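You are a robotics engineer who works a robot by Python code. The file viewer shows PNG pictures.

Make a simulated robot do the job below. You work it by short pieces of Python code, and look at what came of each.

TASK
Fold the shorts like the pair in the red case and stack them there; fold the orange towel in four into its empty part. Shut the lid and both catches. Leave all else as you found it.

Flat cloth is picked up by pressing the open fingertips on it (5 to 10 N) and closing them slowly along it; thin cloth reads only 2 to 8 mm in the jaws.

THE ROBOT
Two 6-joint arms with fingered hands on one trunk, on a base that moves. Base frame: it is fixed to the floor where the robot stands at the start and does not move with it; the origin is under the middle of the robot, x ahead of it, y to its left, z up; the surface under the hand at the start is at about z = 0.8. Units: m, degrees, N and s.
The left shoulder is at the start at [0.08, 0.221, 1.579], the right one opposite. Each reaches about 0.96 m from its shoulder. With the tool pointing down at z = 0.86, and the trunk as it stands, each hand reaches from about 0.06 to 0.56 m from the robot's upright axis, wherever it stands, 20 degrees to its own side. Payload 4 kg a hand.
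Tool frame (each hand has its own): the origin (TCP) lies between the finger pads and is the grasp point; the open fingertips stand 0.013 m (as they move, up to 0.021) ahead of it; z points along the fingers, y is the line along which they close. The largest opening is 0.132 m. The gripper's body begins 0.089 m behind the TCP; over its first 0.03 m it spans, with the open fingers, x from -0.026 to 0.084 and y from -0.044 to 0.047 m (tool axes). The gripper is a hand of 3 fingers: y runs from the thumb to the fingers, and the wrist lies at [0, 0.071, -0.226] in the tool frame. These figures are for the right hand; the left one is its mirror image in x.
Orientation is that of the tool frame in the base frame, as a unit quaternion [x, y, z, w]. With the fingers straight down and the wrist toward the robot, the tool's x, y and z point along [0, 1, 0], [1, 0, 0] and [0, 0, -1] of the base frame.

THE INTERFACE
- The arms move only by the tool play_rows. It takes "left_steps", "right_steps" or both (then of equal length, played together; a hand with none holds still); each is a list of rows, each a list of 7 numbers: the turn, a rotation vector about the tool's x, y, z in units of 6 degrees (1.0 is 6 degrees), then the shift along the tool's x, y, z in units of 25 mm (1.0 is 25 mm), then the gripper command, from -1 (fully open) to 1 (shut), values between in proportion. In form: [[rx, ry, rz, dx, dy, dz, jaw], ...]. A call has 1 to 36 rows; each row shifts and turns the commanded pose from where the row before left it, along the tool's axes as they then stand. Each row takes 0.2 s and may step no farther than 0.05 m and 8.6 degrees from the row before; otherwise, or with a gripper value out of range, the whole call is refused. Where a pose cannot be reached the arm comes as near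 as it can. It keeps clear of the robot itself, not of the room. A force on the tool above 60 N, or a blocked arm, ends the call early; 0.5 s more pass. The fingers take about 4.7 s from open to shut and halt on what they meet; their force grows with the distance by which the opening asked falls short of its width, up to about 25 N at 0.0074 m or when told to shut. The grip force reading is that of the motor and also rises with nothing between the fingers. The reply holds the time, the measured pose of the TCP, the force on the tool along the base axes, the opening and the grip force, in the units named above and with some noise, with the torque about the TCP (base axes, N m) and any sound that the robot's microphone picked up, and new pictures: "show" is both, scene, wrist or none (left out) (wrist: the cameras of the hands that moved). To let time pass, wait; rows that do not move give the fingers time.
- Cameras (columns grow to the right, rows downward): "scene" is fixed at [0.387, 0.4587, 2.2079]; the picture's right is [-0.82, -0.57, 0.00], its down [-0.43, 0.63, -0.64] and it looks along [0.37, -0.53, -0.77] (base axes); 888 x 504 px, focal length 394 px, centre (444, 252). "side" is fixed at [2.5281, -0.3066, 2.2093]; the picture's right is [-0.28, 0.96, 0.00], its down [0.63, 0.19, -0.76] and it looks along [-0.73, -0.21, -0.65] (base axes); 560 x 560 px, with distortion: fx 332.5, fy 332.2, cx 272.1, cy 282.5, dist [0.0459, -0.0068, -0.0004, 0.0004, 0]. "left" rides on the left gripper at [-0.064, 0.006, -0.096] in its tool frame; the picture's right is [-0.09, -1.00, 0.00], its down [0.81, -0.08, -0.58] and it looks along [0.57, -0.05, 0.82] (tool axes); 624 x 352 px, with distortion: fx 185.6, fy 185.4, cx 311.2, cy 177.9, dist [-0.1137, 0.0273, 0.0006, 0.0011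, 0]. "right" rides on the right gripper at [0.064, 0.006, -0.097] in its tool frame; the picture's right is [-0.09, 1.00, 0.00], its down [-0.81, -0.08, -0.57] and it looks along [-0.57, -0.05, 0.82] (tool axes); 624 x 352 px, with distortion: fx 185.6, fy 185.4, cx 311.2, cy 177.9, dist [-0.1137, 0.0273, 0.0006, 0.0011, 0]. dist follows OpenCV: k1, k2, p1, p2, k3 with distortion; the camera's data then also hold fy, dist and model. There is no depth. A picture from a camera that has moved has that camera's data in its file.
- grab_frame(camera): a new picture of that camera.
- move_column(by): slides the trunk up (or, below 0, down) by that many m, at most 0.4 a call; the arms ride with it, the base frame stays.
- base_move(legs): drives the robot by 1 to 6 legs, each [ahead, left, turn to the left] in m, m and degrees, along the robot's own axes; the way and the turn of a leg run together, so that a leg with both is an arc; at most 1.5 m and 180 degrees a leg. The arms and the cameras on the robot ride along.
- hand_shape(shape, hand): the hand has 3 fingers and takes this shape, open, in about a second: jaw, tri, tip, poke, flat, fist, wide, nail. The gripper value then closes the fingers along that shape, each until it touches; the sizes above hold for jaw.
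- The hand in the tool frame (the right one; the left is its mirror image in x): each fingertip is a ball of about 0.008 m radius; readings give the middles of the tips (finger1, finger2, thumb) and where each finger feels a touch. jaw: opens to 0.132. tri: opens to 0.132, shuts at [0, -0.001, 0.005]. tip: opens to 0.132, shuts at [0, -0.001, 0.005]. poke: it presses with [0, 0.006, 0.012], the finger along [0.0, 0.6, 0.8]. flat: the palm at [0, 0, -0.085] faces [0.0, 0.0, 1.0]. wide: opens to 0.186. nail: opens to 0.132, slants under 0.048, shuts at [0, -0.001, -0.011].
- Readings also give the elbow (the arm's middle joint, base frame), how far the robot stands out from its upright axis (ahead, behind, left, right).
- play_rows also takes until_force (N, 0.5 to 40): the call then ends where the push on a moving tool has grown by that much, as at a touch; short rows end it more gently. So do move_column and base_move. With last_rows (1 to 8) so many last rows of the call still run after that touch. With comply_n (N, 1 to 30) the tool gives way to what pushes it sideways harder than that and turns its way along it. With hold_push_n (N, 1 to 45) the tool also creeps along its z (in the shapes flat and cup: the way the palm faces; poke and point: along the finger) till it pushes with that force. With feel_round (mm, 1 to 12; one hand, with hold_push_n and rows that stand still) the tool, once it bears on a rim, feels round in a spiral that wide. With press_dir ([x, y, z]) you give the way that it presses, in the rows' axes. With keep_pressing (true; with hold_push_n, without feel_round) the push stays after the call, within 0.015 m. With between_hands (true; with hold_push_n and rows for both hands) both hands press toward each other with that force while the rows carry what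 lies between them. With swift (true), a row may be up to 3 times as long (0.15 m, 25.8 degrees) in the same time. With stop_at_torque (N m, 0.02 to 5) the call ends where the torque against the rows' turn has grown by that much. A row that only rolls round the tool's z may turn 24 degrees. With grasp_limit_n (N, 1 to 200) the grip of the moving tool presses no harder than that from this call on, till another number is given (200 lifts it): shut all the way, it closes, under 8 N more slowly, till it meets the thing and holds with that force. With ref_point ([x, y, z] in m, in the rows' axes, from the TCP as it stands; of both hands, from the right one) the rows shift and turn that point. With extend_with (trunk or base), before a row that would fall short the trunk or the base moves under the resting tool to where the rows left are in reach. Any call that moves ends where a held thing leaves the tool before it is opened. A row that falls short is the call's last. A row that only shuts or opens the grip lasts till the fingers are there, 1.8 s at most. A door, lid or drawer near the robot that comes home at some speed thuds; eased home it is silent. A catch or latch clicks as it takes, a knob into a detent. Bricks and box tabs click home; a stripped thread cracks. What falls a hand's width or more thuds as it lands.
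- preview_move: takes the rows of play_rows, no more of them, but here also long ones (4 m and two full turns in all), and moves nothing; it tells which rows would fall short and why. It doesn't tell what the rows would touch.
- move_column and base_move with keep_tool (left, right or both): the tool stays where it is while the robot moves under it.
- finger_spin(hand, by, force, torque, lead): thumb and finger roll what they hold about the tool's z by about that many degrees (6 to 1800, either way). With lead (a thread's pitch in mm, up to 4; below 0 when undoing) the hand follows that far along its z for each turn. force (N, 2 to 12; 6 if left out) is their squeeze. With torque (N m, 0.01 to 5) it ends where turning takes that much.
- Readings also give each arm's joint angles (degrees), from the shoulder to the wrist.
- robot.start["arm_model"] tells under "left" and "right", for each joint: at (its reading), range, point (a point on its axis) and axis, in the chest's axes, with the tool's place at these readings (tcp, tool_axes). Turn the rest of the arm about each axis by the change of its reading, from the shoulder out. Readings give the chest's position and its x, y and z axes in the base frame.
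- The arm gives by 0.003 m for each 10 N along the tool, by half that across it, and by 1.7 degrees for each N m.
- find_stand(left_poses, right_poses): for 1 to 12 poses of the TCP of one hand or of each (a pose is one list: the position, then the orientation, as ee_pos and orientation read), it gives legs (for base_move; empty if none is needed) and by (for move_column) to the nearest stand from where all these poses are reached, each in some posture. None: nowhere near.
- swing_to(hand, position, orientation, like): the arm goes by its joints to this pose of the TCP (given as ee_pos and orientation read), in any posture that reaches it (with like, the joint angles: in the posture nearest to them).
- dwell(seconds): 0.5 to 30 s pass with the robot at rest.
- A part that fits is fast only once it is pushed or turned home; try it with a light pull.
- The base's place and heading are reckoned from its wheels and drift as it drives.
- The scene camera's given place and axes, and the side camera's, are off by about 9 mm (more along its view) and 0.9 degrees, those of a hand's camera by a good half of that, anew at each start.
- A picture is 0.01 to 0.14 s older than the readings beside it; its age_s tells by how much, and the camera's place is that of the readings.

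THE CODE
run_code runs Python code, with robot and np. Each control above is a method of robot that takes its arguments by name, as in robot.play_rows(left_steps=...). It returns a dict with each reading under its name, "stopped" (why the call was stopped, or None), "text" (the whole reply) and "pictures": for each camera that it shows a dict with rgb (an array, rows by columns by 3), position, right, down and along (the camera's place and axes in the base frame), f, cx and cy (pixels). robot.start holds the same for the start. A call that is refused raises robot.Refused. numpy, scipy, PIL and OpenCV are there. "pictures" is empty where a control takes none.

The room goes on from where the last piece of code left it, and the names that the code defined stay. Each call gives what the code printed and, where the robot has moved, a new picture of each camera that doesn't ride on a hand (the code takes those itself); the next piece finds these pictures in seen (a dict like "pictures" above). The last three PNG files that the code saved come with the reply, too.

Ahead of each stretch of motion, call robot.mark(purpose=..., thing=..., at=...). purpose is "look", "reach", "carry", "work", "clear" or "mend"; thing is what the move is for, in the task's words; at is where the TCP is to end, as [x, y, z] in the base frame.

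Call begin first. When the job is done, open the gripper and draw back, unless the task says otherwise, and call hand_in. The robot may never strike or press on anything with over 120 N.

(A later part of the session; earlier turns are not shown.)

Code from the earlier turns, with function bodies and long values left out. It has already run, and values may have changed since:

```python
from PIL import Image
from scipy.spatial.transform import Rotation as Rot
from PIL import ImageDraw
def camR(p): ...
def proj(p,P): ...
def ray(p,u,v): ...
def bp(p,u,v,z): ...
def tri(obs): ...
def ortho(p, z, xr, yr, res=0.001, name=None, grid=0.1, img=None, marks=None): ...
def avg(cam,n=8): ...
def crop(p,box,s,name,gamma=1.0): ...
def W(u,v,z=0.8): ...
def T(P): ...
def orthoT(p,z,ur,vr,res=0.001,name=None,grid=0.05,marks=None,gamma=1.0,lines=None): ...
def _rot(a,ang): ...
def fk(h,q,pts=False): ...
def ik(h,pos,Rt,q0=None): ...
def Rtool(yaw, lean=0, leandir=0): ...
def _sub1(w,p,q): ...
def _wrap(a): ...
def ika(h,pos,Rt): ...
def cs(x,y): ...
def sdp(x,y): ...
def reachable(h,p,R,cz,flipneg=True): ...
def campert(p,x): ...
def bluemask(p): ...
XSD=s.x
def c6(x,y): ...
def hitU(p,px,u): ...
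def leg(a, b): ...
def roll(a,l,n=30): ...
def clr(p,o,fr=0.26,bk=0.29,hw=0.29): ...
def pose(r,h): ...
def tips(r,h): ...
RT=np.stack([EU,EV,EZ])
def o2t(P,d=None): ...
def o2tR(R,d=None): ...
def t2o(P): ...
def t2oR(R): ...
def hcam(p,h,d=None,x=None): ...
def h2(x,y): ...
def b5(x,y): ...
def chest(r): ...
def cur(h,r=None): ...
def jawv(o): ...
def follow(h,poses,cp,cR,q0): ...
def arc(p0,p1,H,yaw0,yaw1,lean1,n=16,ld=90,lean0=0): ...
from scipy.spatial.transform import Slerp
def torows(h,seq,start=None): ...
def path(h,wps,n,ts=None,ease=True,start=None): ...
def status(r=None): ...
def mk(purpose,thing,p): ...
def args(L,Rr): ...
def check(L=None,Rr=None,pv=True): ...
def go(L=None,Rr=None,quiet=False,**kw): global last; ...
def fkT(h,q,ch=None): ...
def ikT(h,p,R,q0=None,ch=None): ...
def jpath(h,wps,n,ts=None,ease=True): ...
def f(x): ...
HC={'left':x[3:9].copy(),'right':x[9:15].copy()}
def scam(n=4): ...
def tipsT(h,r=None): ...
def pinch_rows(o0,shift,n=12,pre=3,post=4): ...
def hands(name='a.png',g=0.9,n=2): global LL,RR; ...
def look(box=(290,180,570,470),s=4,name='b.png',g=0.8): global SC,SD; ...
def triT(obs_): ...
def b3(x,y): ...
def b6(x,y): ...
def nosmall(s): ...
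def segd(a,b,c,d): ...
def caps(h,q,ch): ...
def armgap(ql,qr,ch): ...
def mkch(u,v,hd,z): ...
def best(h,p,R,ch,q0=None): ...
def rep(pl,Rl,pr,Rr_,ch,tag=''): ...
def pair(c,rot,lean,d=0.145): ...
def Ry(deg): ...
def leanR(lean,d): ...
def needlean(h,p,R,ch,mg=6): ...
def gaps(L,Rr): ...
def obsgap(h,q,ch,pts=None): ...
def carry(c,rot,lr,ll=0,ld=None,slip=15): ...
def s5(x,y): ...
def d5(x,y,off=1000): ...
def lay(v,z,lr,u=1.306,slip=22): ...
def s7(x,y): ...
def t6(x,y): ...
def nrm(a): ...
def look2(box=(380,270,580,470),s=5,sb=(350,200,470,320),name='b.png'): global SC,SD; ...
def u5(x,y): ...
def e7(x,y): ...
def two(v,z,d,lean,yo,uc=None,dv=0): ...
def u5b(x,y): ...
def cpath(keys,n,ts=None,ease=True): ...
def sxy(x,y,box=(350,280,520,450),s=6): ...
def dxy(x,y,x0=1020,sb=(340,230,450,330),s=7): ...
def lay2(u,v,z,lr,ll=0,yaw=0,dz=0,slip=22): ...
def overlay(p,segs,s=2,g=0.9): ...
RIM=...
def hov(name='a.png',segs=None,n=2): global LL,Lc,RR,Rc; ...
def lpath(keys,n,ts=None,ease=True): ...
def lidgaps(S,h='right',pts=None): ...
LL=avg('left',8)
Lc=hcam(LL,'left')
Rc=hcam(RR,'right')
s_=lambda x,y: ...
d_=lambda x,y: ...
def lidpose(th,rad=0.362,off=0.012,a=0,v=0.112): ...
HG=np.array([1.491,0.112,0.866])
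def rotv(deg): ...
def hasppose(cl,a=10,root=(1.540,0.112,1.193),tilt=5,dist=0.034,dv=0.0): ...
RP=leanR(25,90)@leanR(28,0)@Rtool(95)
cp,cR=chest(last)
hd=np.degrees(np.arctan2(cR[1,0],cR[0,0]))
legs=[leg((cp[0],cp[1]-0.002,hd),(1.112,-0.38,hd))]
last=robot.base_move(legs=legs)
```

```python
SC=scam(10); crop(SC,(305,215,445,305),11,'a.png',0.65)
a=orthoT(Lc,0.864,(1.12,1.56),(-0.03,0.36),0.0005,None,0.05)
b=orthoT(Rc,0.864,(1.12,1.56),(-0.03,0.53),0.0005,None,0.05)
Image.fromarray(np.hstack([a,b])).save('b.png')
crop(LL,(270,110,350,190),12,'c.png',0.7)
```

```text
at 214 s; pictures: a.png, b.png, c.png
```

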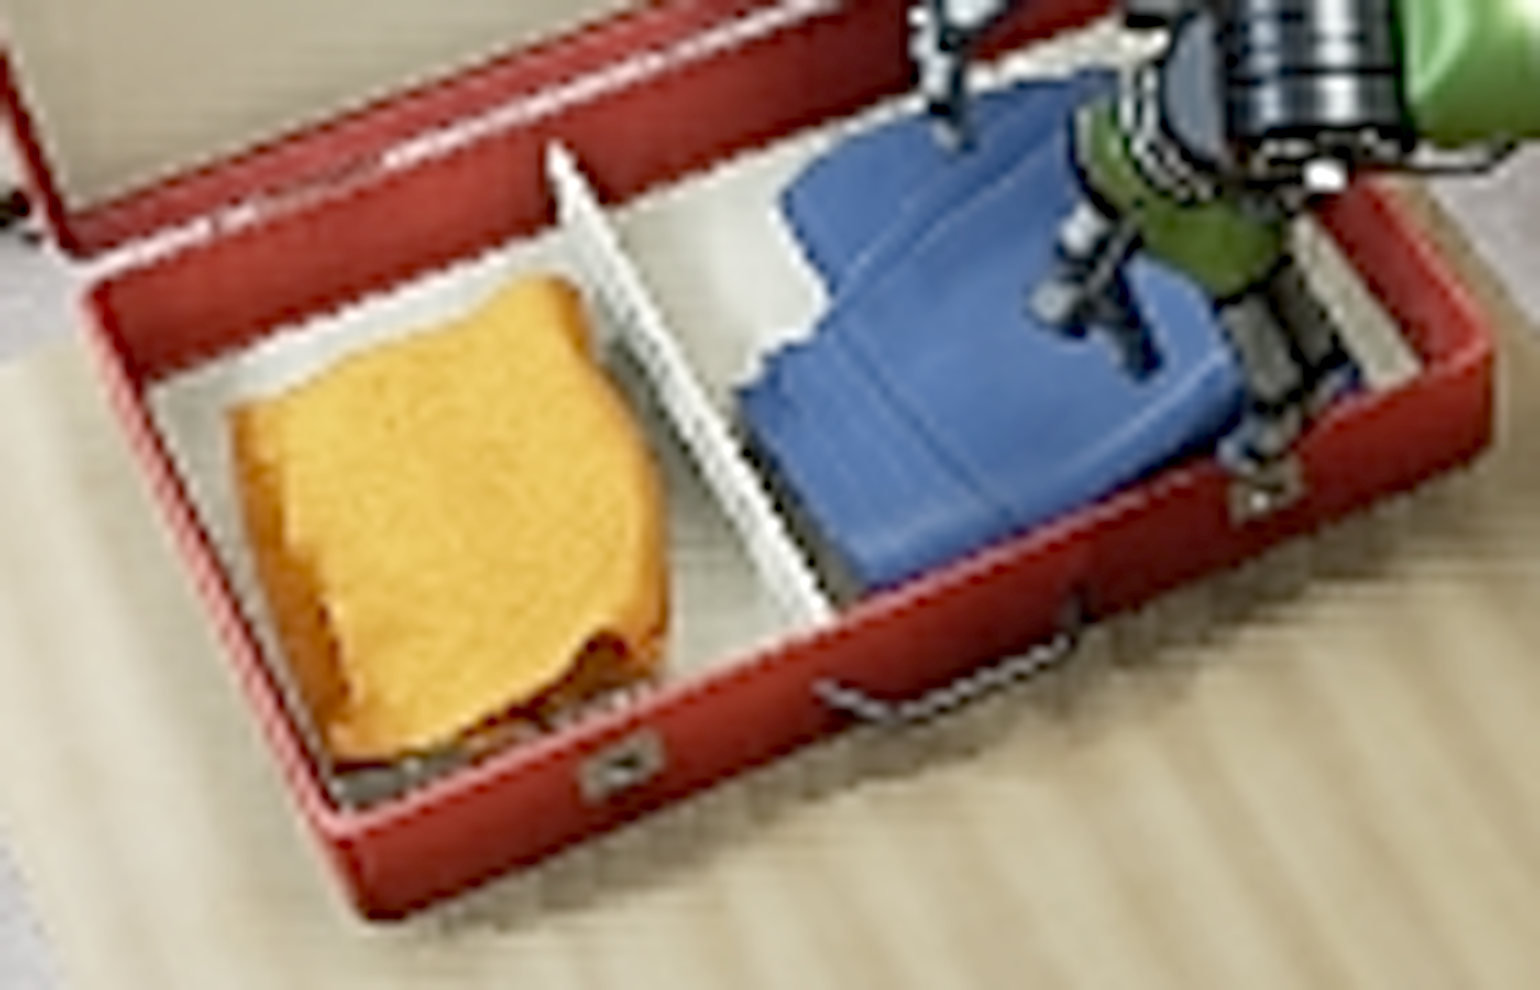

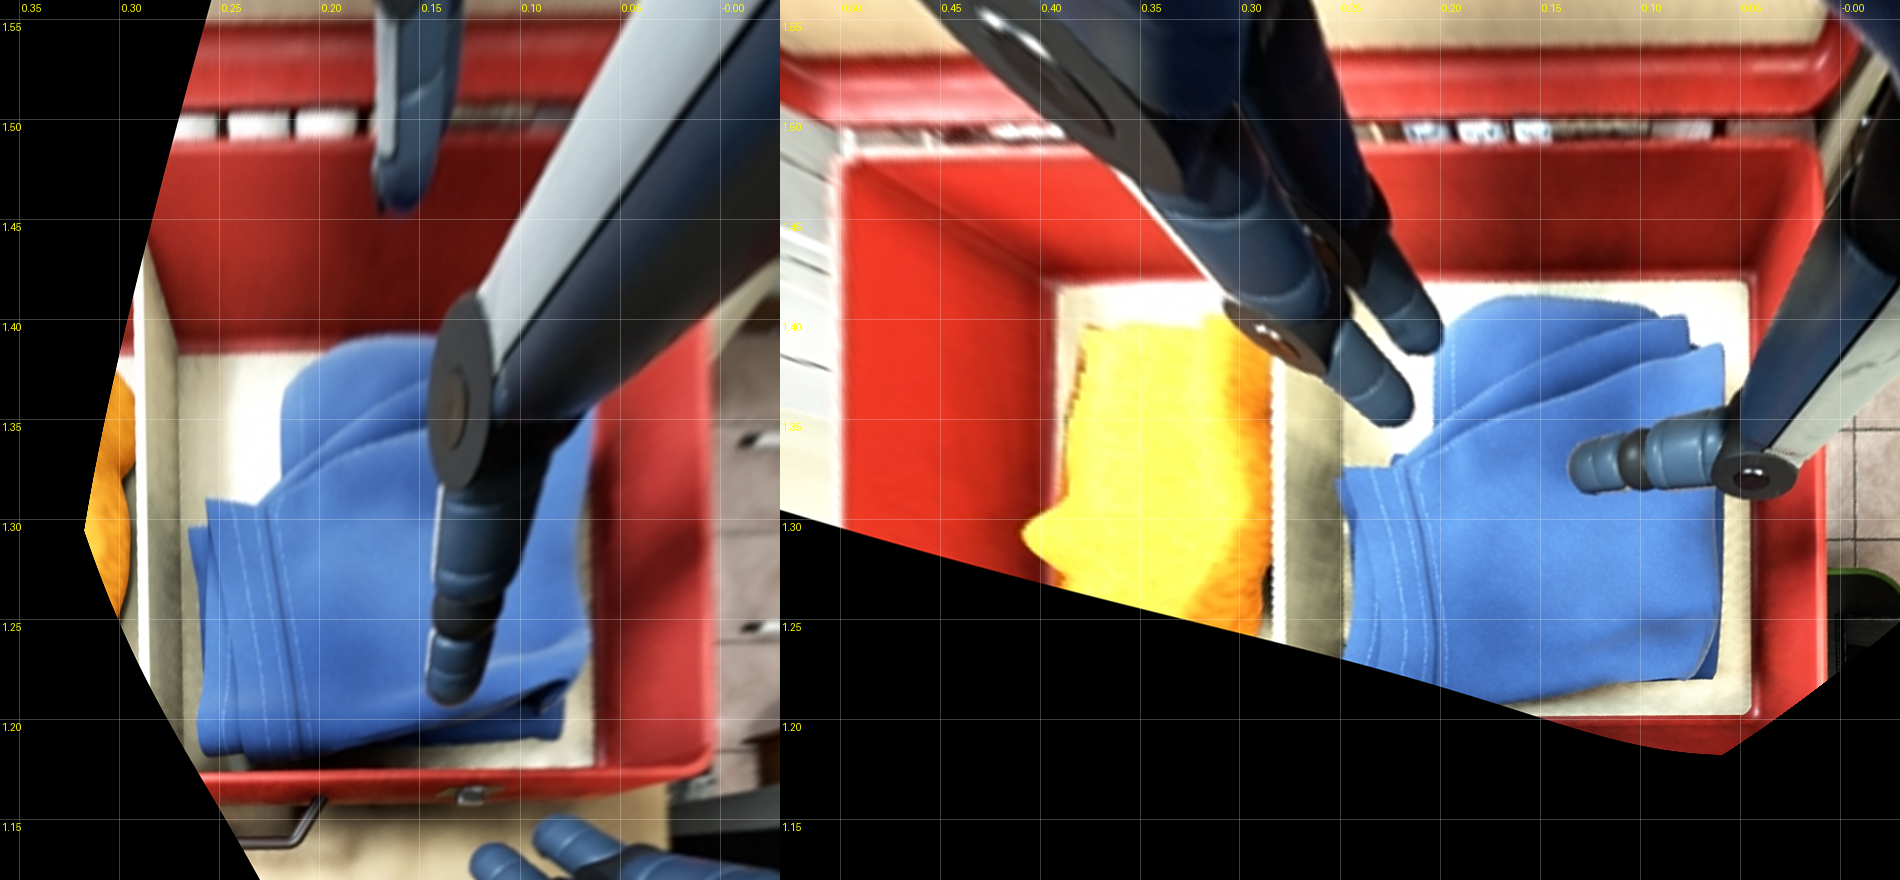

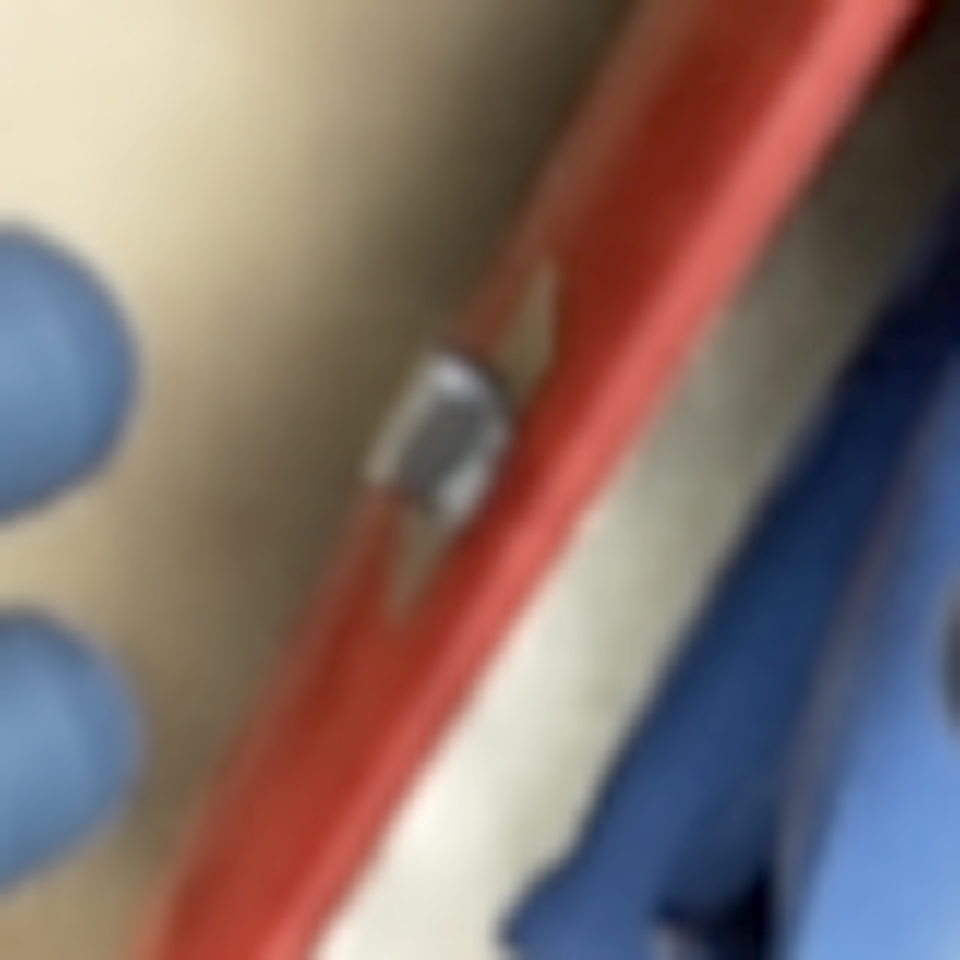

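```python
def lidpts(cl=0,hasps=True):
    t=np.radians(96); r=np.array([-np.cos(t),0,np.sin(t)]); n=np.array([np.sin(t),0,np.cos(t)]); P=[]
    for v in np.linspace(0.004,0.505,27):
        for a in np.linspace(0.004,0.324,18):
            for b in (0,0.03): P.append(np.array([HG[0],v,HG[2]])+a*r+b*n)
    if hasps:
        for v in (0.094,0.112,0.13,0.372,0.39,0.408):
            for a in np.linspace(0,0.062,5): P.append(np.array([1.54-0.09*a,v,1.193+a]))
    P=np.array(P); return (P-HG)@rotv(cl).T+HG
LP=lidpts()
pg,Rg=hasppose(0,3,dv=-0.062,dist=0.048); print(pg)
pr,R0=cur('right'); sl=Slerp([0,1],Rot.from_matrix([R0,Rg]))
Rr=path('right',[((1.345,0.115,1.05),sl(0.38).as_matrix(),0.04),((1.425,0.065,1.205),sl(0.82).as_matrix(),0.04),((1.49,0.048,1.25),sl(0.97).as_matrix(),0.04),(pg,Rg,0.04)],24,ts=[0.32,0.7,0.88,1])
RW=leanR(22,0)@Rtool(170)
L=path('left',[((1.08,0.15,0.965),leanR(8,0)@Rtool(190),0.02),((0.965,0.16,0.975),RW,0.0)],24)
L=nosmall(L)
check(L,Rr); print(gaps(L,Rr)); print(lidgaps(Rr,'right',LP))
```

```text
[1.53581652 0.05       1.24081735]
left margin [45, 47, 49, 51, 52, 50, 48, 45, 43, 41, 38, 36, 34, 32, 29, 27, 25, 23, 21, 19, 17, 16, 15, 14] maxstep mm 11 deg 2.2 dq 3.0 qend [   7.   17.    0.   66.   60. -101.   72.]
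right margin [15, 15, 16, 17, 17, 18, 19, 20, 20, 20, 19, 18, 17, 15, 14, 13, 11, 9, 8, 8, 8, 7, 7, 7] maxstep mm 27 deg 5.4 dq 5.0 qend [  70.  -13.    0.  118.   89. -108.   12.]
every row is in reach
[44, 56, 70, 87, 107, 129, 154, 173, 192, 213, 237, 264, 282, 276, 270, 267, 268, 271, 277, 285, 295, 303, 310, 314]
[111, 103, 95, 86, 75, 64, 53, 44, 40, 43, 51, 64, 74, 65, 58, 50, 45, 42, 42, 40, 38, 38, 36, 29]
at 214 s; pictures: scene, side
```

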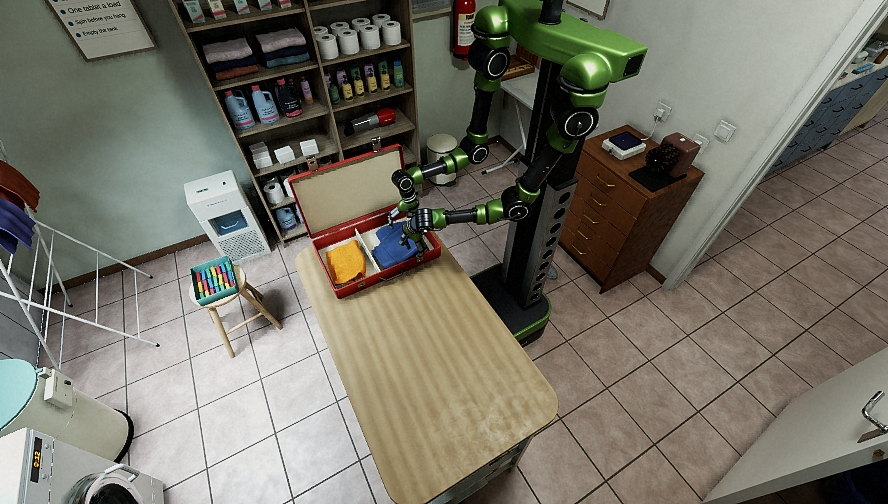

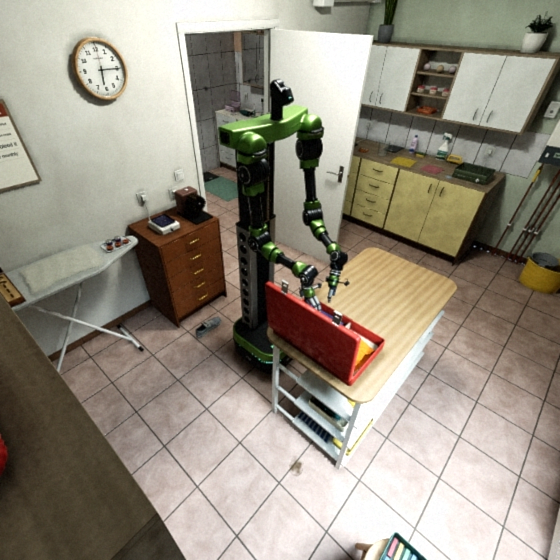

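```python
RW=leanR(10,90)@leanR(22,0)@Rtool(168)
L=nosmall(path('left',[((1.08,0.15,0.96),leanR(4,90)@leanR(8,0)@Rtool(190),0.02),((0.965,0.17,0.965),RW,0.0)],24))
check(L,None,pv=False)
mk('reach','lid of the red case',pg)
go(L,Rr)
def boxsegs(c0,c1):
    (a,b,c),(d,e,f)=c0,c1; P=[(x,y,z) for x in (a,d) for y in (b,e) for z in (c,f)]
    return [(P[i],P[j]) for i in range(8) for j in range(i+1,8) if sum(p!=q for p,q in zip(P[i],P[j]))==1]
HS=[((1.54,v,1.193),(1.5345,v,1.253)) for v in (0.094,0.13,0.372,0.408)]+[((1.5345,0.094,1.253),(1.5345,0.13,1.253)),((1.54,0.094,1.193),(1.54,0.13,1.193))]
hov('a.png',RIM+HS,4)
```

```text
left margin [45, 47, 50, 52, 53, 51, 49, 47, 45, 43, 41, 39, 36, 34, 32, 30, 28, 26, 24, 22, 21, 20, 19, 18] maxstep mm 10 deg 2.4 dq 4.0 qend [  7.  14.   0.  69.  59. -97.  61.]
t=218.9 stopped=None
left T[0.9644 0.1691 0.9652] y[-0.91  0.26 -0.32] z[ 0.37  0.16 -0.91] F[-1.   0.6  1.8] open 0.0000 gf 3.1 q[7.2, 13.2, 0.0, 70.1, 58.9, -97.4, 61.6]
right T[1.5358 0.0488 1.2416] y[1.   0.   0.09] z[ 0.    1.   -0.05] F[-2.6  1.7 -0.4] open 0.0399 gf 0.0 q[70.6, -12.9, 0.0, 117.6, 89.2, -109.1, 11.4]
left joints allow a turn about the tool's z of: [50.0, -100.0]
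right joints allow a turn about the tool's z of: [130.0, -120.0]
at 219 s; pictures: scene, side, a.png
```

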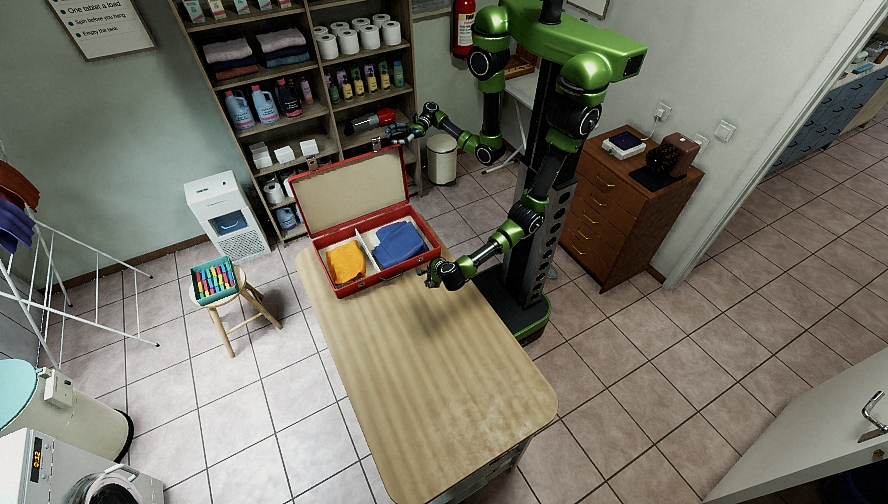

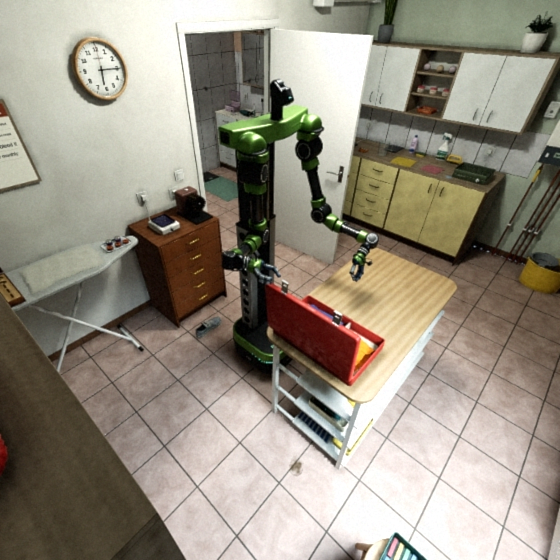

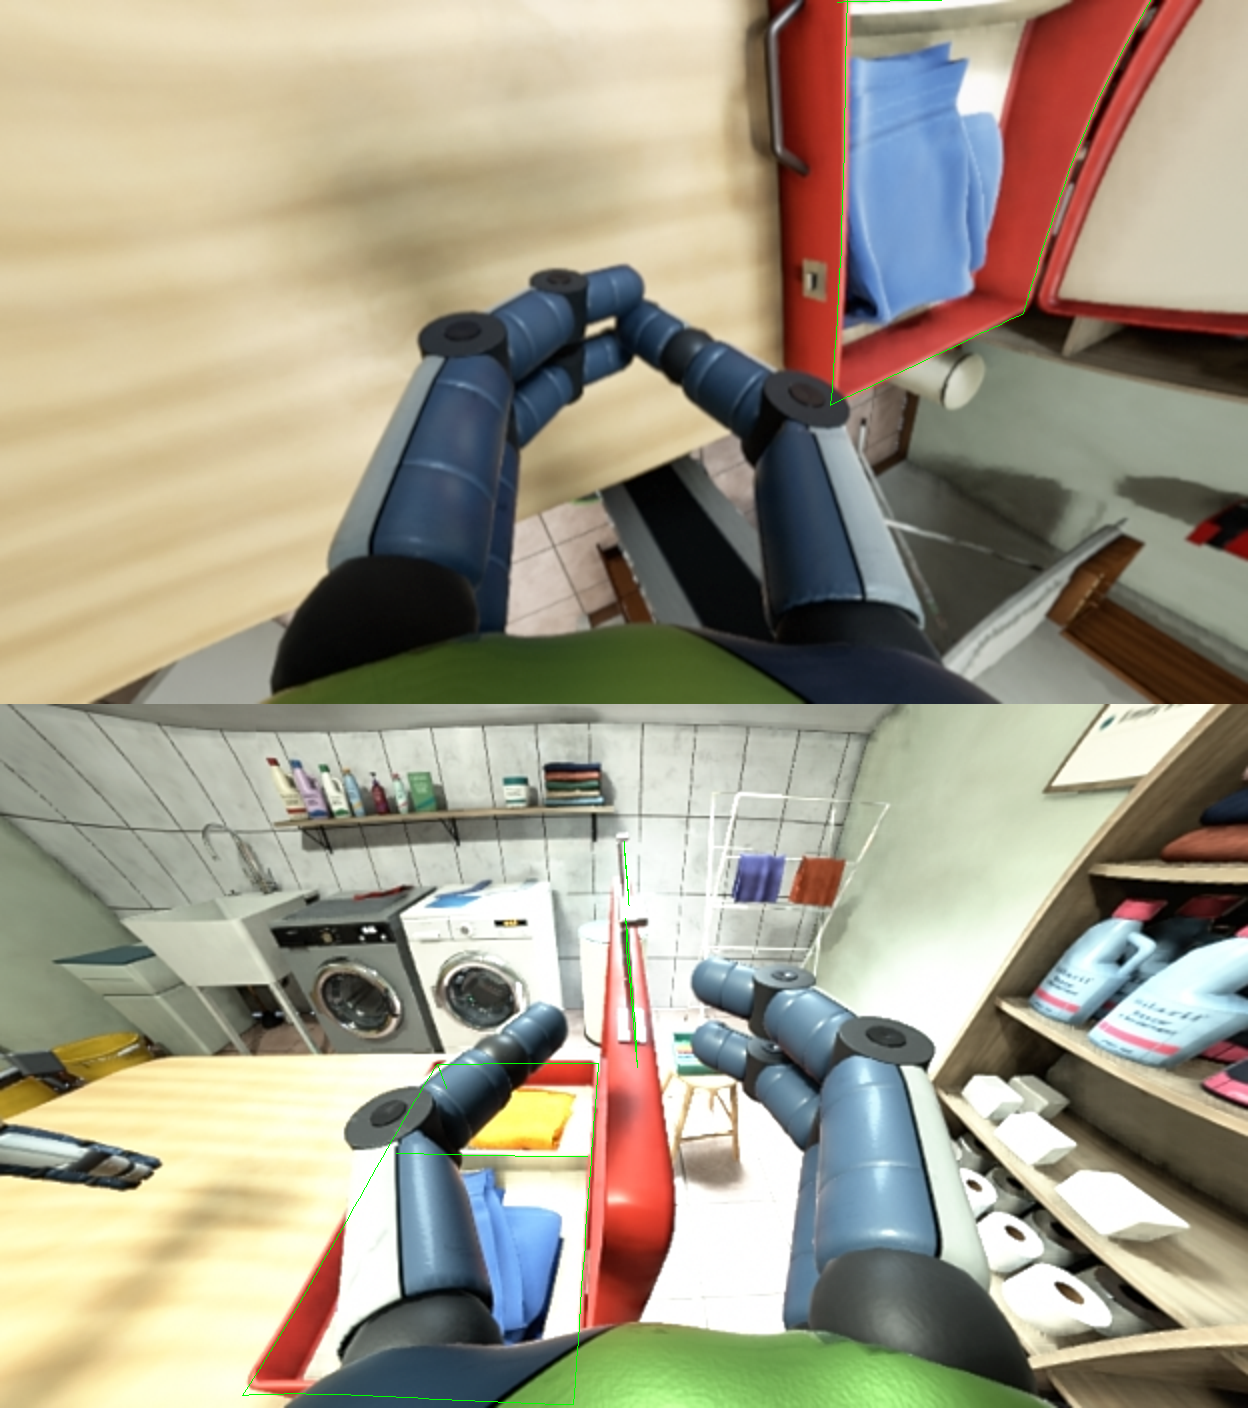

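```python
RR=avg('right',8); Rc=hcam(RR,'right')
crop(RR,(275,50,365,200),9,'a.png',1.3)
LL=avg('left',8); Lc=hcam(LL,'left'); crop(LL,(380,110,440,170),14,'b.png',0.8)
print(T(Rc['position']))
```

```text
[ 1.53308205 -0.04358244  1.30606633]
at 219 s; pictures: a.png, b.png
```

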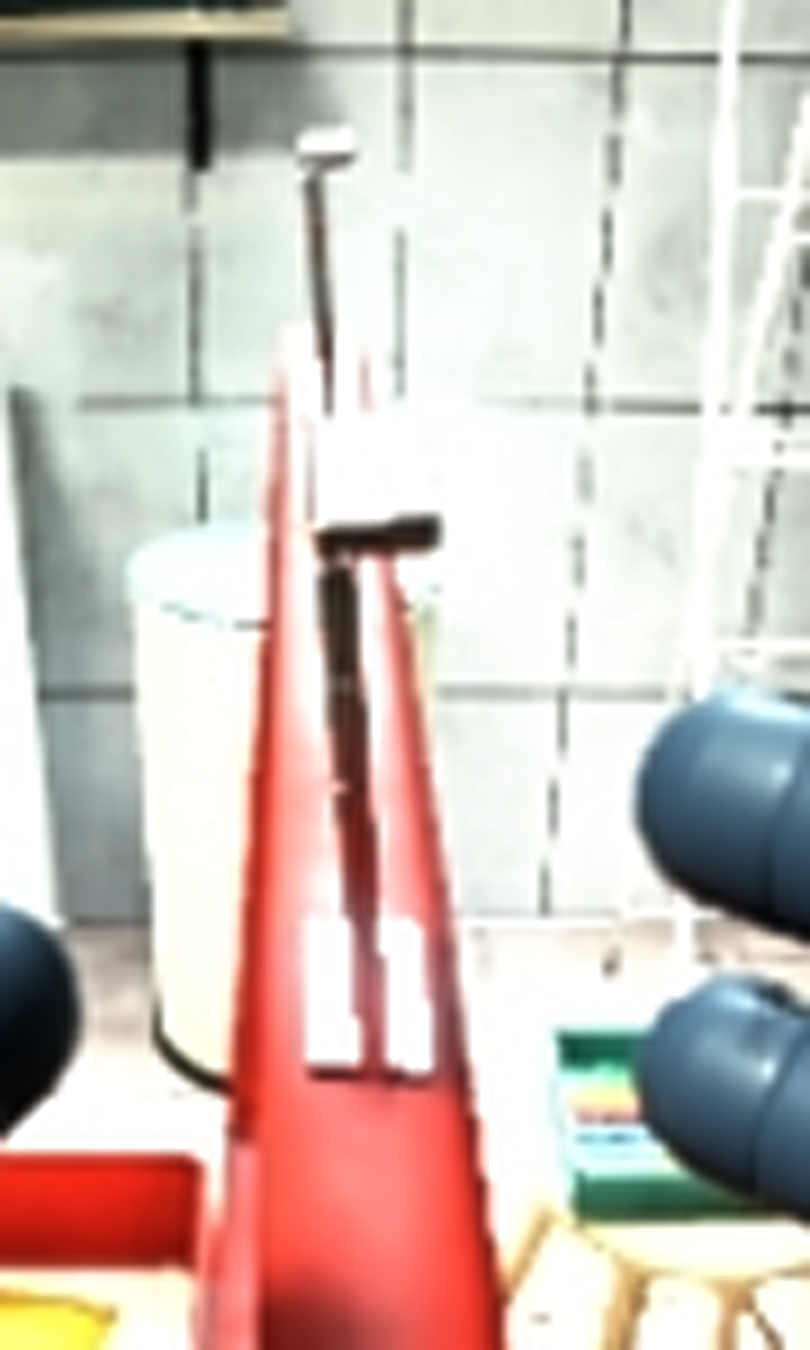

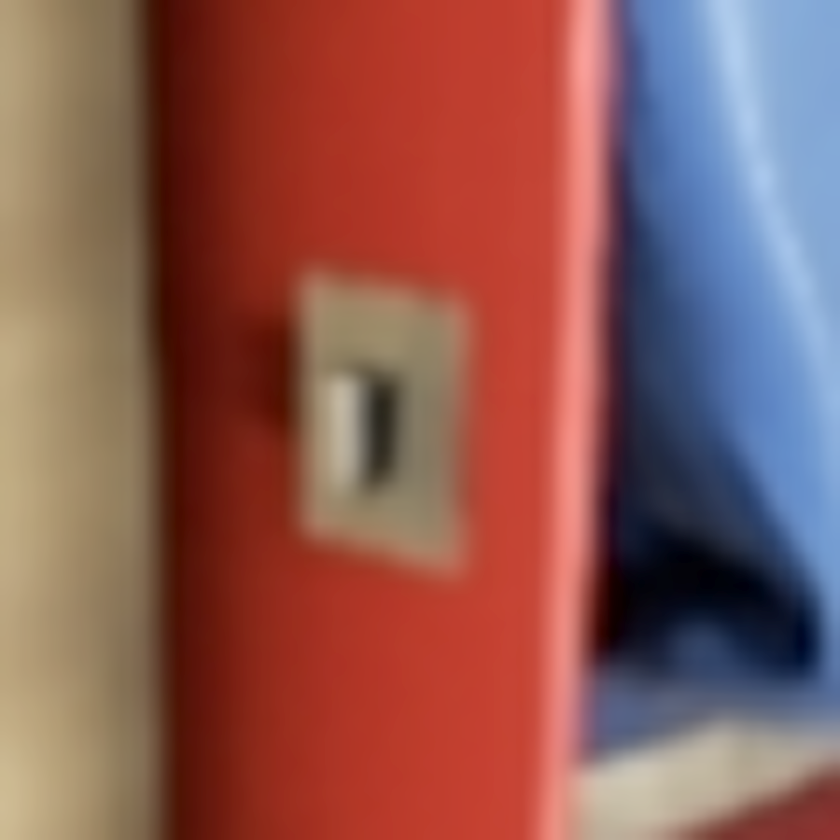

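```python
def onplane(p,x,y,ax,val):
    o=T(p['position']); d=RT@ray(p,x,y); return o+d*(val-o[ax])/d[ax]
r_=lambda x,y: sxy(x,y,(275,50,365,200),9)
for nm,xy in [('plate top',(337,565)),('plate mid',(352,790)),('plate bottom',(372,1068)),('lip out',(440,530)),('lip in',(318,540)),('lip top near',(375,518)),('mount in',(305,1072)),('mount out',(432,1075)),('lid in',(235,1075)),('lid out',(470,1075))]:
    print(nm,onplane(Rc,*r_(*xy),1,0.094).round(4))
print('lip far',onplane(Rc,*r_(370,418),2,1.253).round(4),'near',onplane(Rc,*r_(375,518),2,1.253).round(4))
print('mount far',onplane(Rc,*r_(365,918),2,1.19).round(4),'near',onplane(Rc,*r_(365,1065),2,1.19).round(4))
print('far hasp',onplane(Rc,*r_(313,175),1,0.372).round(4),onplane(Rc,*r_(327,390),1,0.372).round(4))
l_=lambda x,y: sxy(x,y,(380,110,440,170),14)
for nm,xy,u in [('plate',(303,270),1.168),('plate',(468,300),1.168),('plate',(465,578),1.168),('plate',(300,535),1.168),('staple',(330,375),1.159),('staple',(362,378),1.159),('staple',(362,492),1.159),('rim',(565,430),1.17),('foot',(165,430),1.171)]:
    print(nm,onplane(Lc,*l_(*xy),0,u).round(4))
print(tipsT('right'))
```

```text
plate top [1.5339 0.094  1.2596]
plate mid [1.5353 0.094  1.239 ]
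plate bottom [1.5376 0.094  1.2083]
lip out [1.5423 0.094  1.2626]
lip in [1.5323 0.094  1.2617]
lip top near [1.537  0.094  1.2636]
mount in [1.5308 0.094  1.2078]
mount out [1.5437 0.094  1.2074]
lid in [1.5237 0.094  1.2074]
lid out [1.5475 0.094  1.2074]
lip far [1.5383 0.1681 1.253 ] near [1.538  0.1282 1.253 ]
mount far [1.5382 0.1551 1.19  ] near [1.5376 0.1203 1.19  ]
far hasp [1.53   0.372  1.2555] [1.5331 0.372  1.2084]
plate [1.168  0.1318 0.8284]
plate [1.168  0.1317 0.853 ]
plate [1.168  0.0993 0.8541]
plate [1.168  0.0986 0.8284]
staple [1.159  0.1233 0.8418]
staple [1.159  0.1238 0.8466]
staple [1.159  0.1104 0.847 ]
rim [1.17   0.1186 0.8652]
foot [1.171  0.1062 0.8013]
[array([1.56192158, 0.05510624, 1.25594491]), array([1.5651385 , 0.05351145, 1.23178651]), array([1.50647435, 0.05336758, 1.23858627])]
at 219 s; pictures: none, as the robot has not moved
```

```python
print('lid corner hl',onplane(Rc,*h2(630,1197),1,0.010).round(4))
print('lid far end',onplane(Rc,*r_(320,330),1,0.497).round(4))
for P in [(1.54,0.097,1.19),(1.54,0.133,1.19),(1.535,0.097,1.253),(1.535,0.133,1.253),(1.54,0.372,1.19),(1.535,0.372,1.255),(1.54,0.497,1.186),(1.54,0.008,1.184)]:
    uv=proj(Rc,np.array([W(*P)]))[0]; print(P,((uv-[275,50]+0.5)*9).round())
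SC=scam(10); SD=campert(avg('side',10),XSD)
def marked(p,box,s,pts,g=0.7):
    im=Image.fromarray(crop(p,box,s,'tmp.jpg',g)); d=ImageDraw.Draw(im)
    for P in pts:
        x,y=(proj(p,np.array([W(*P)]))[0]-box[:2]+0.5)*s; d.ellipse([x-4,y-4,x+4,y+4],outline=(0,255,0))
    return np.asarray(im)
pts=tipsT('right')+[(1.54,0.097,1.19),(1.54,0.133,1.19),(1.535,0.097,1.253),(1.535,0.133,1.253),(1.535,0.008,1.184)]
a=marked(SC,(360,115,420,165),16,pts); b=marked(SD,(250,255,305,305),16,pts)
Image.fromarray(np.hstack([a,b])).save('b.png')
```

```text
lid corner hl [1.535  0.01   1.2172]
lid far end [1.5309 0.497  1.1969]
(1.54, 0.097, 1.19) [ 392. 1189.]
(1.54, 0.133, 1.19) [ 383. 1007.]
(1.535, 0.097, 1.253) [350. 629.]
(1.535, 0.133, 1.253) [346. 504.]
(1.54, 0.372, 1.19) [356. 468.]
(1.535, 0.372, 1.255) [336. 178.]
(1.54, 0.497, 1.186) [350. 367.]
(1.54, 0.008, 1.184) [ 427. 2041.]
at 219 s; pictures: b.png
```

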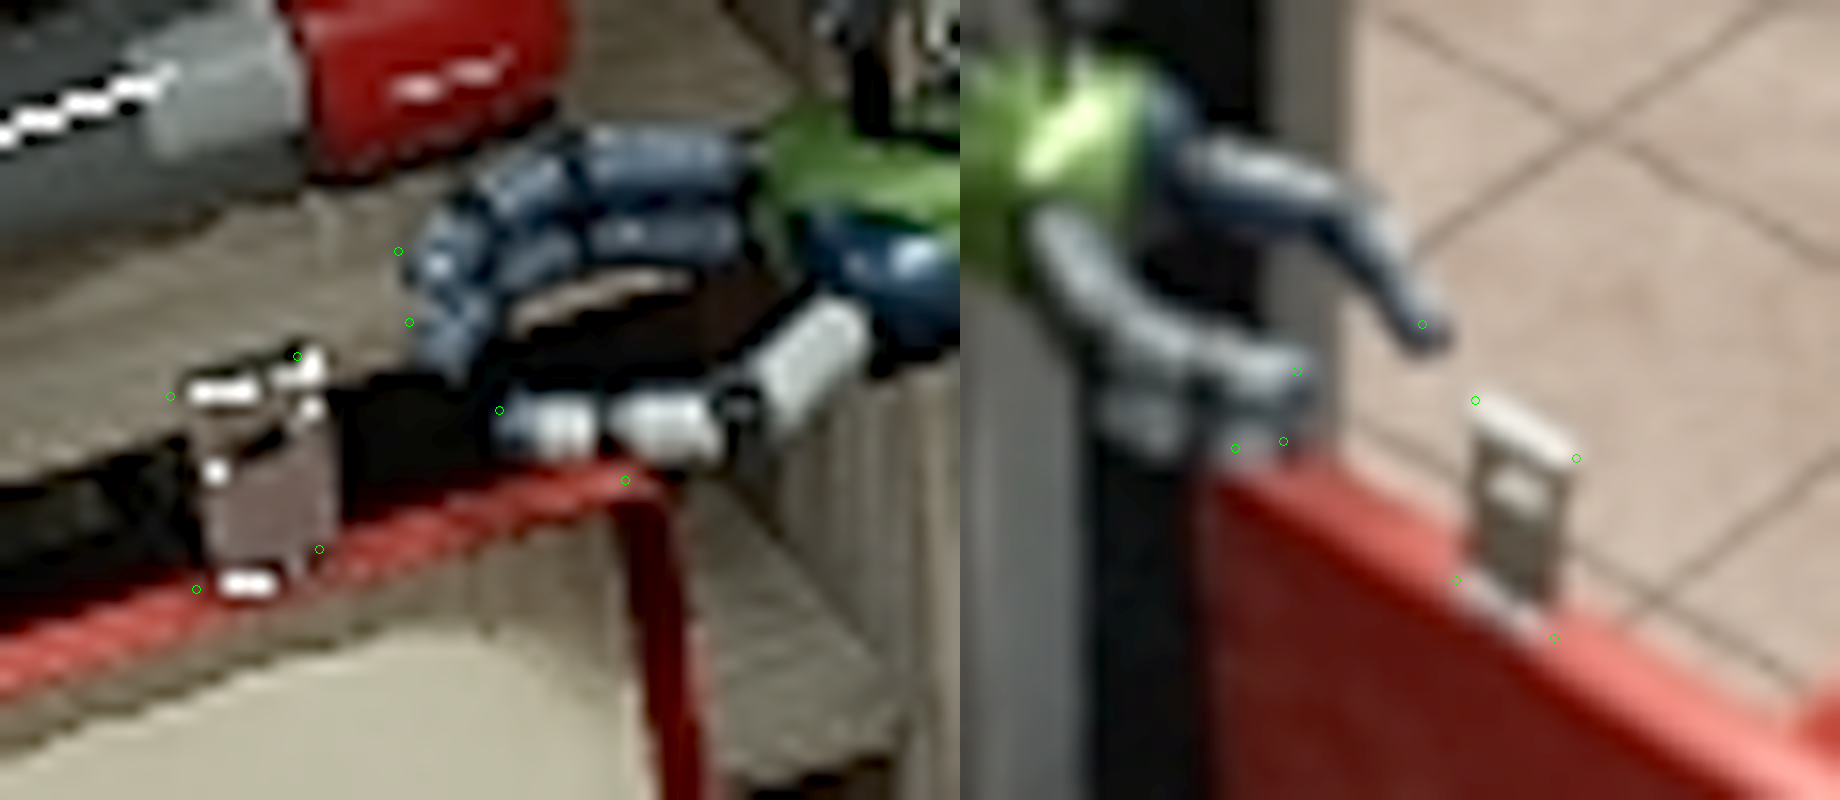

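```python
print(HC)
a=marked(Rc,(250,100,390,200),9,tipsT('right'),1.0)
raw=dict(RR); 
tp=[t2o(P) for P in tipsT('right')]
print(((proj(RR,np.array(tp))-[250,100]+0.5)*9).round(), ((proj(Rc,np.array([W(*P) for P in tipsT('right')]))-[250,100]+0.5)*9).round())
Image.fromarray(a).save('a.png')
s_=lambda x,y: sxy(x,y,(360,115,420,165),16); d_=lambda x,y: dxy(x,y,960,(250,255,305,305),16)
print('lip near',triT([(SC,*s_(322,362)),(SD,*d_(1480,402)),(Rc,*r_(378,528))]),triT([(SC,*s_(322,362)),(SD,*d_(1480,402))]))
print('lip far',triT([(SC,*s_(188,395)),(SD,*d_(1572,455)),(Rc,*r_(372,420))]),triT([(SC,*s_(188,395)),(SD,*d_(1572,455))]))
print('thumb',triT([(SC,*s_(520,428)),(SD,*d_(1428,330))]),tipsT('right')[2])
```

```text
{'left': array([ 0.00011161,  0.00199087, -0.00194777, -0.00153257,  0.00274199,
        0.00174959]), 'right': array([ 0.00947808,  0.00124806,  0.00221643, -0.00280488,  0.00219594,
        0.00261336])}
[[937. 425.]
 [940. 721.]
 [146. 652.]] [[992. 371.]
 [988. 677.]
 [179. 603.]]
lip near (array([1.5342, 0.0961, 1.2557]), array([0.0066, 0.0035, 0.0069])) (array([1.5312, 0.0935, 1.2503]), array([0.0023, 0.0023]))
lip far (array([1.5355, 0.1313, 1.2567]), array([0.0051, 0.0024, 0.0056])) (array([1.5335, 0.1294, 1.2521]), array([0.001, 0.001]))
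thumb (array([1.502 , 0.0509, 1.2337]), array([0.0012, 0.0012])) [1.50647435 0.05336758 1.23858627]
at 219 s; pictures: a.png
```

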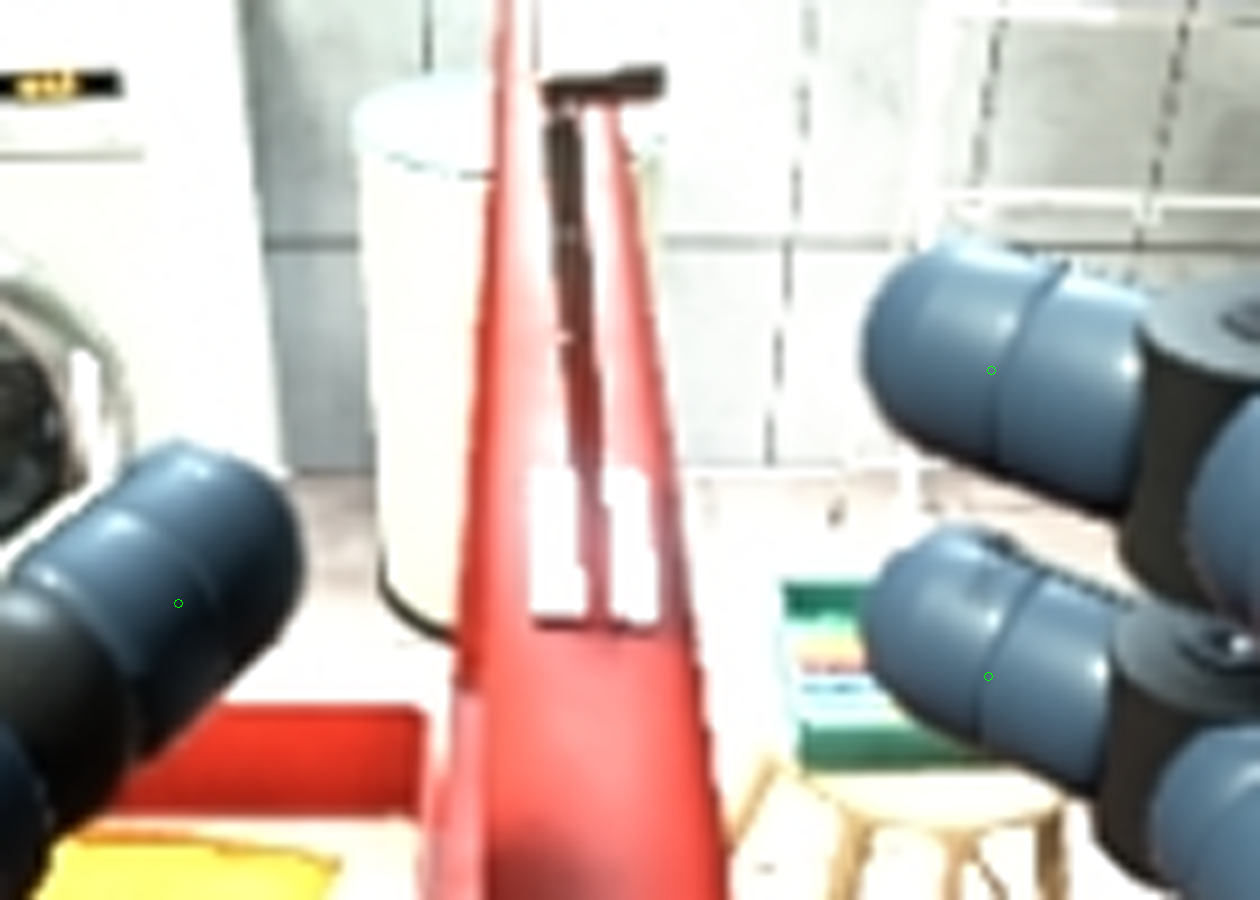

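```python
pg,Rg=hasppose(0,3,root=(1.5382,0.108,1.195),tilt=4.3,dist=0.033); print(pg)
Rr=path('right',[(pg+[0,-0.032,0.002],Rg,0.036),(pg,Rg,0.028)],7)
check(None,Rr); print(lidgaps(Rr,'right',lidpts(0,False)))
mk('reach','lid of the red case',pg)
go(None,Rr)
RR=avg('right',3); crop(RR,(230,60,410,260),6,'a.png',1.2)
```

```text
[1.5357257  0.108      1.22790711]
right margin [7, 9, 11, 12, 14, 15, 16] maxstep mm 11 deg 0.3 dq 2.0 qend [ 60.  -9.   0. 112.  87. -99.  11.]
every row is in reach
[26, 23, 19, 19, 17, 15, 12]
t=220.8 stopped=None
left T[0.9646 0.169  0.9653] y[-0.91  0.26 -0.32] z[ 0.37  0.16 -0.91] F[-0.8  1.   1.4] open 0.0000 gf 3.0 q[7.2, 13.1, 0.0, 70.3, 58.9, -97.3, 61.7]
right T[1.5354 0.1081 1.2276] y[1.   0.   0.07] z[ 0.    1.   -0.05] F[-1.5  0.8 -0.5] open 0.0262 gf 0.1 q[60.7, -9.1, 0.0, 111.7, 87.1, -99.4, 10.7]
right joints allow a turn about the tool's z of: [160.0, -170.0]
at 221 s; pictures: scene, side, a.png
```

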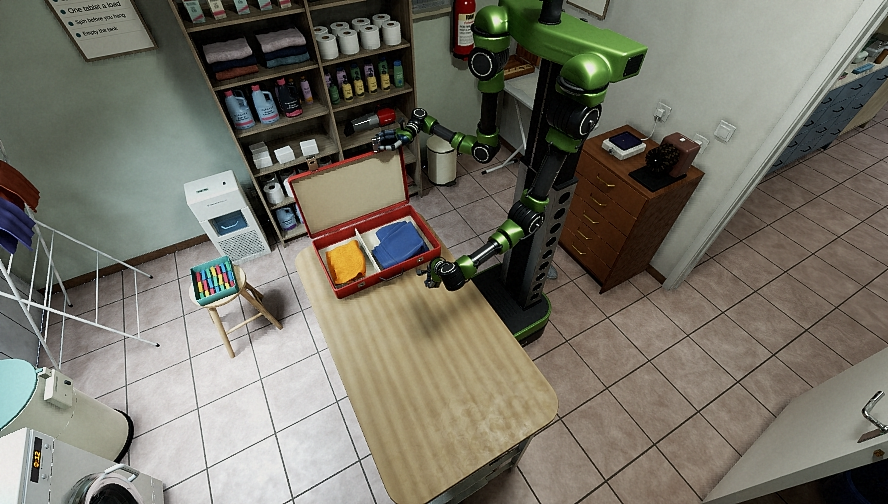

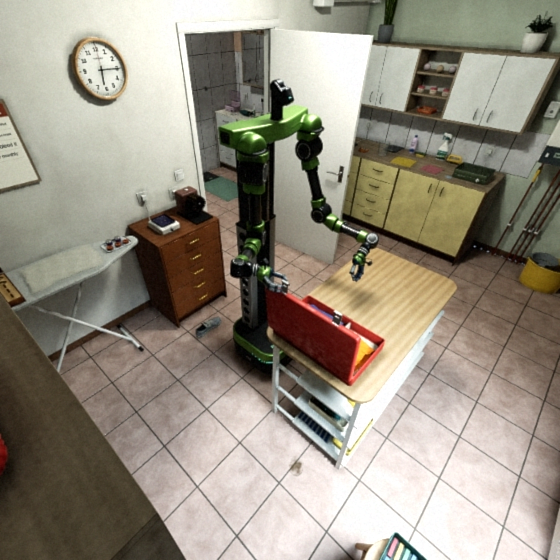

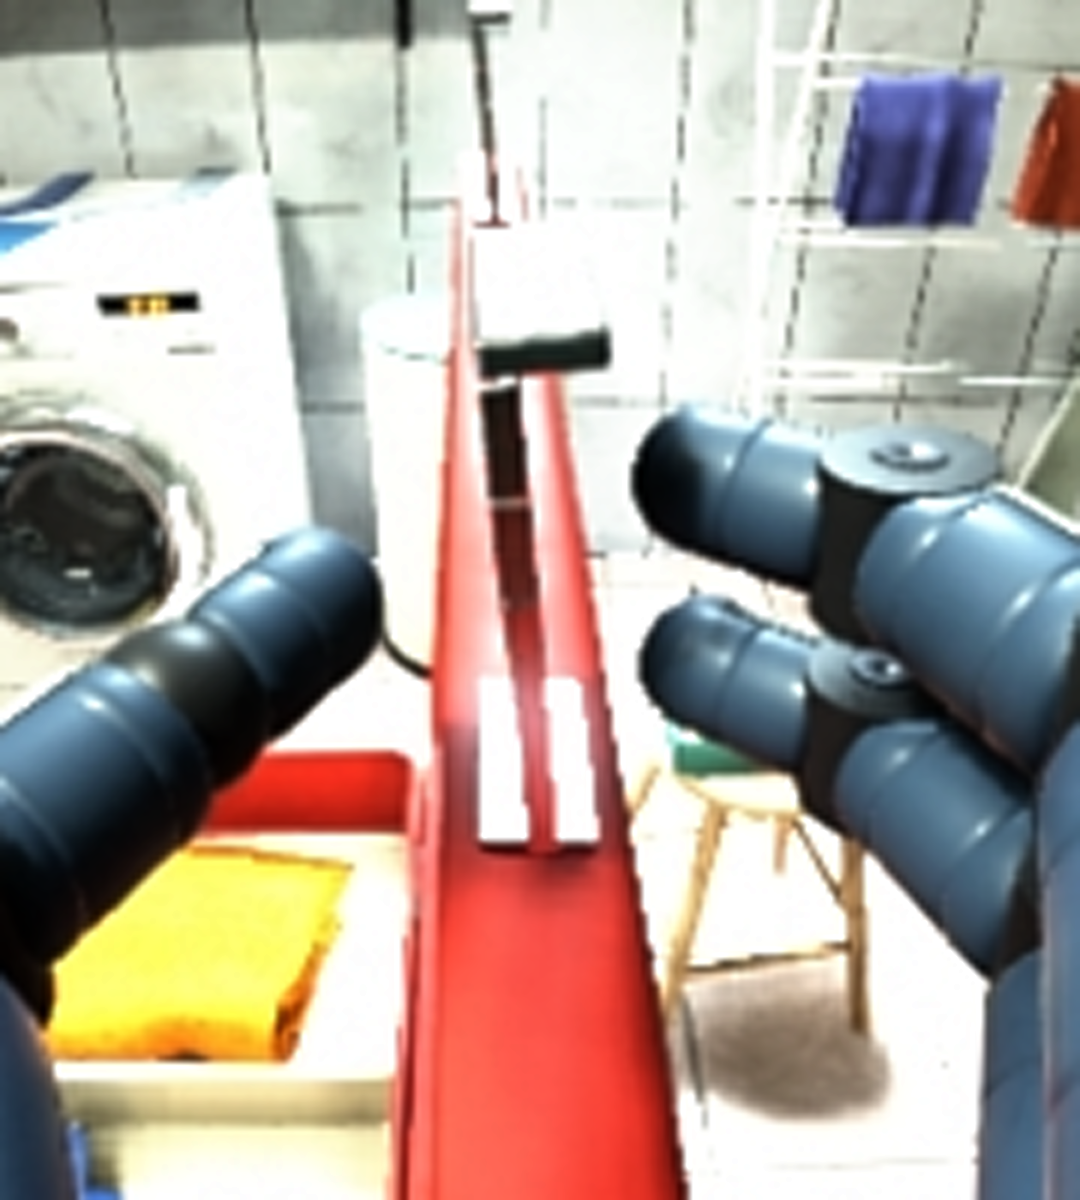

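```python
Rc0=Rc; Rc=hcam(RR,'right'); r2=lambda x,y: sxy(x,y,(230,60,410,260),6)
for dy in (0,4.7):
  for nm,a,b in [('lip near',(379,532),(545,354)),('lip far',(372,420),(540,228)),('mount near',(370,1073),(538,843)),('mount far',(362,918),(530,678))]:
    a_=np.array(r_(*a))+[0,dy]; b_=np.array(r2(*b))+[0,dy]
    print(dy,nm,triT([(Rc0,*a_),(Rc,*b_)]))
print(tipsT('right'))
```

```text
0 lip near (array([1.5377, 0.1031, 1.2595]), array([0.0001, 0.0001]))
0 lip far (array([1.5369, 0.095 , 1.2714]), array([0.0003, 0.0003]))
0 mount near (array([1.538 , 0.1125, 1.1944]), array([0., 0.]))
0 mount far (array([1.5377, 0.1417, 1.1979]), array([0.0002, 0.0002]))
4.7 lip near (array([1.5386, 0.1252, 1.2482]), array([0.0002, 0.0002]))
4.7 lip far (array([1.5387, 0.1504, 1.2532]), array([0.0008, 0.0008]))
4.7 mount near (array([1.5381, 0.1159, 1.1857]), array([0., 0.]))
4.7 mount far (array([1.5379, 0.1488, 1.1871]), array([0.0002, 0.0002]))
[array([1.55705365, 0.11394168, 1.24097324]), array([1.5586215 , 0.11200108, 1.21739431]), array([1.5126226 , 0.1118387 , 1.22569518])]
at 221 s; pictures: none, as the robot has not moved
```

```python
SC=scam(10); SD=campert(avg('side',10),XSD)
pts=tipsT('right')
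a=marked(SC,(355,120,405,165),18,pts); b=marked(SD,(255,262,305,307),18,pts)
Image.fromarray(np.hstack([a,b])).save('b.png')
```

```text
at 221 s; pictures: b.png
```

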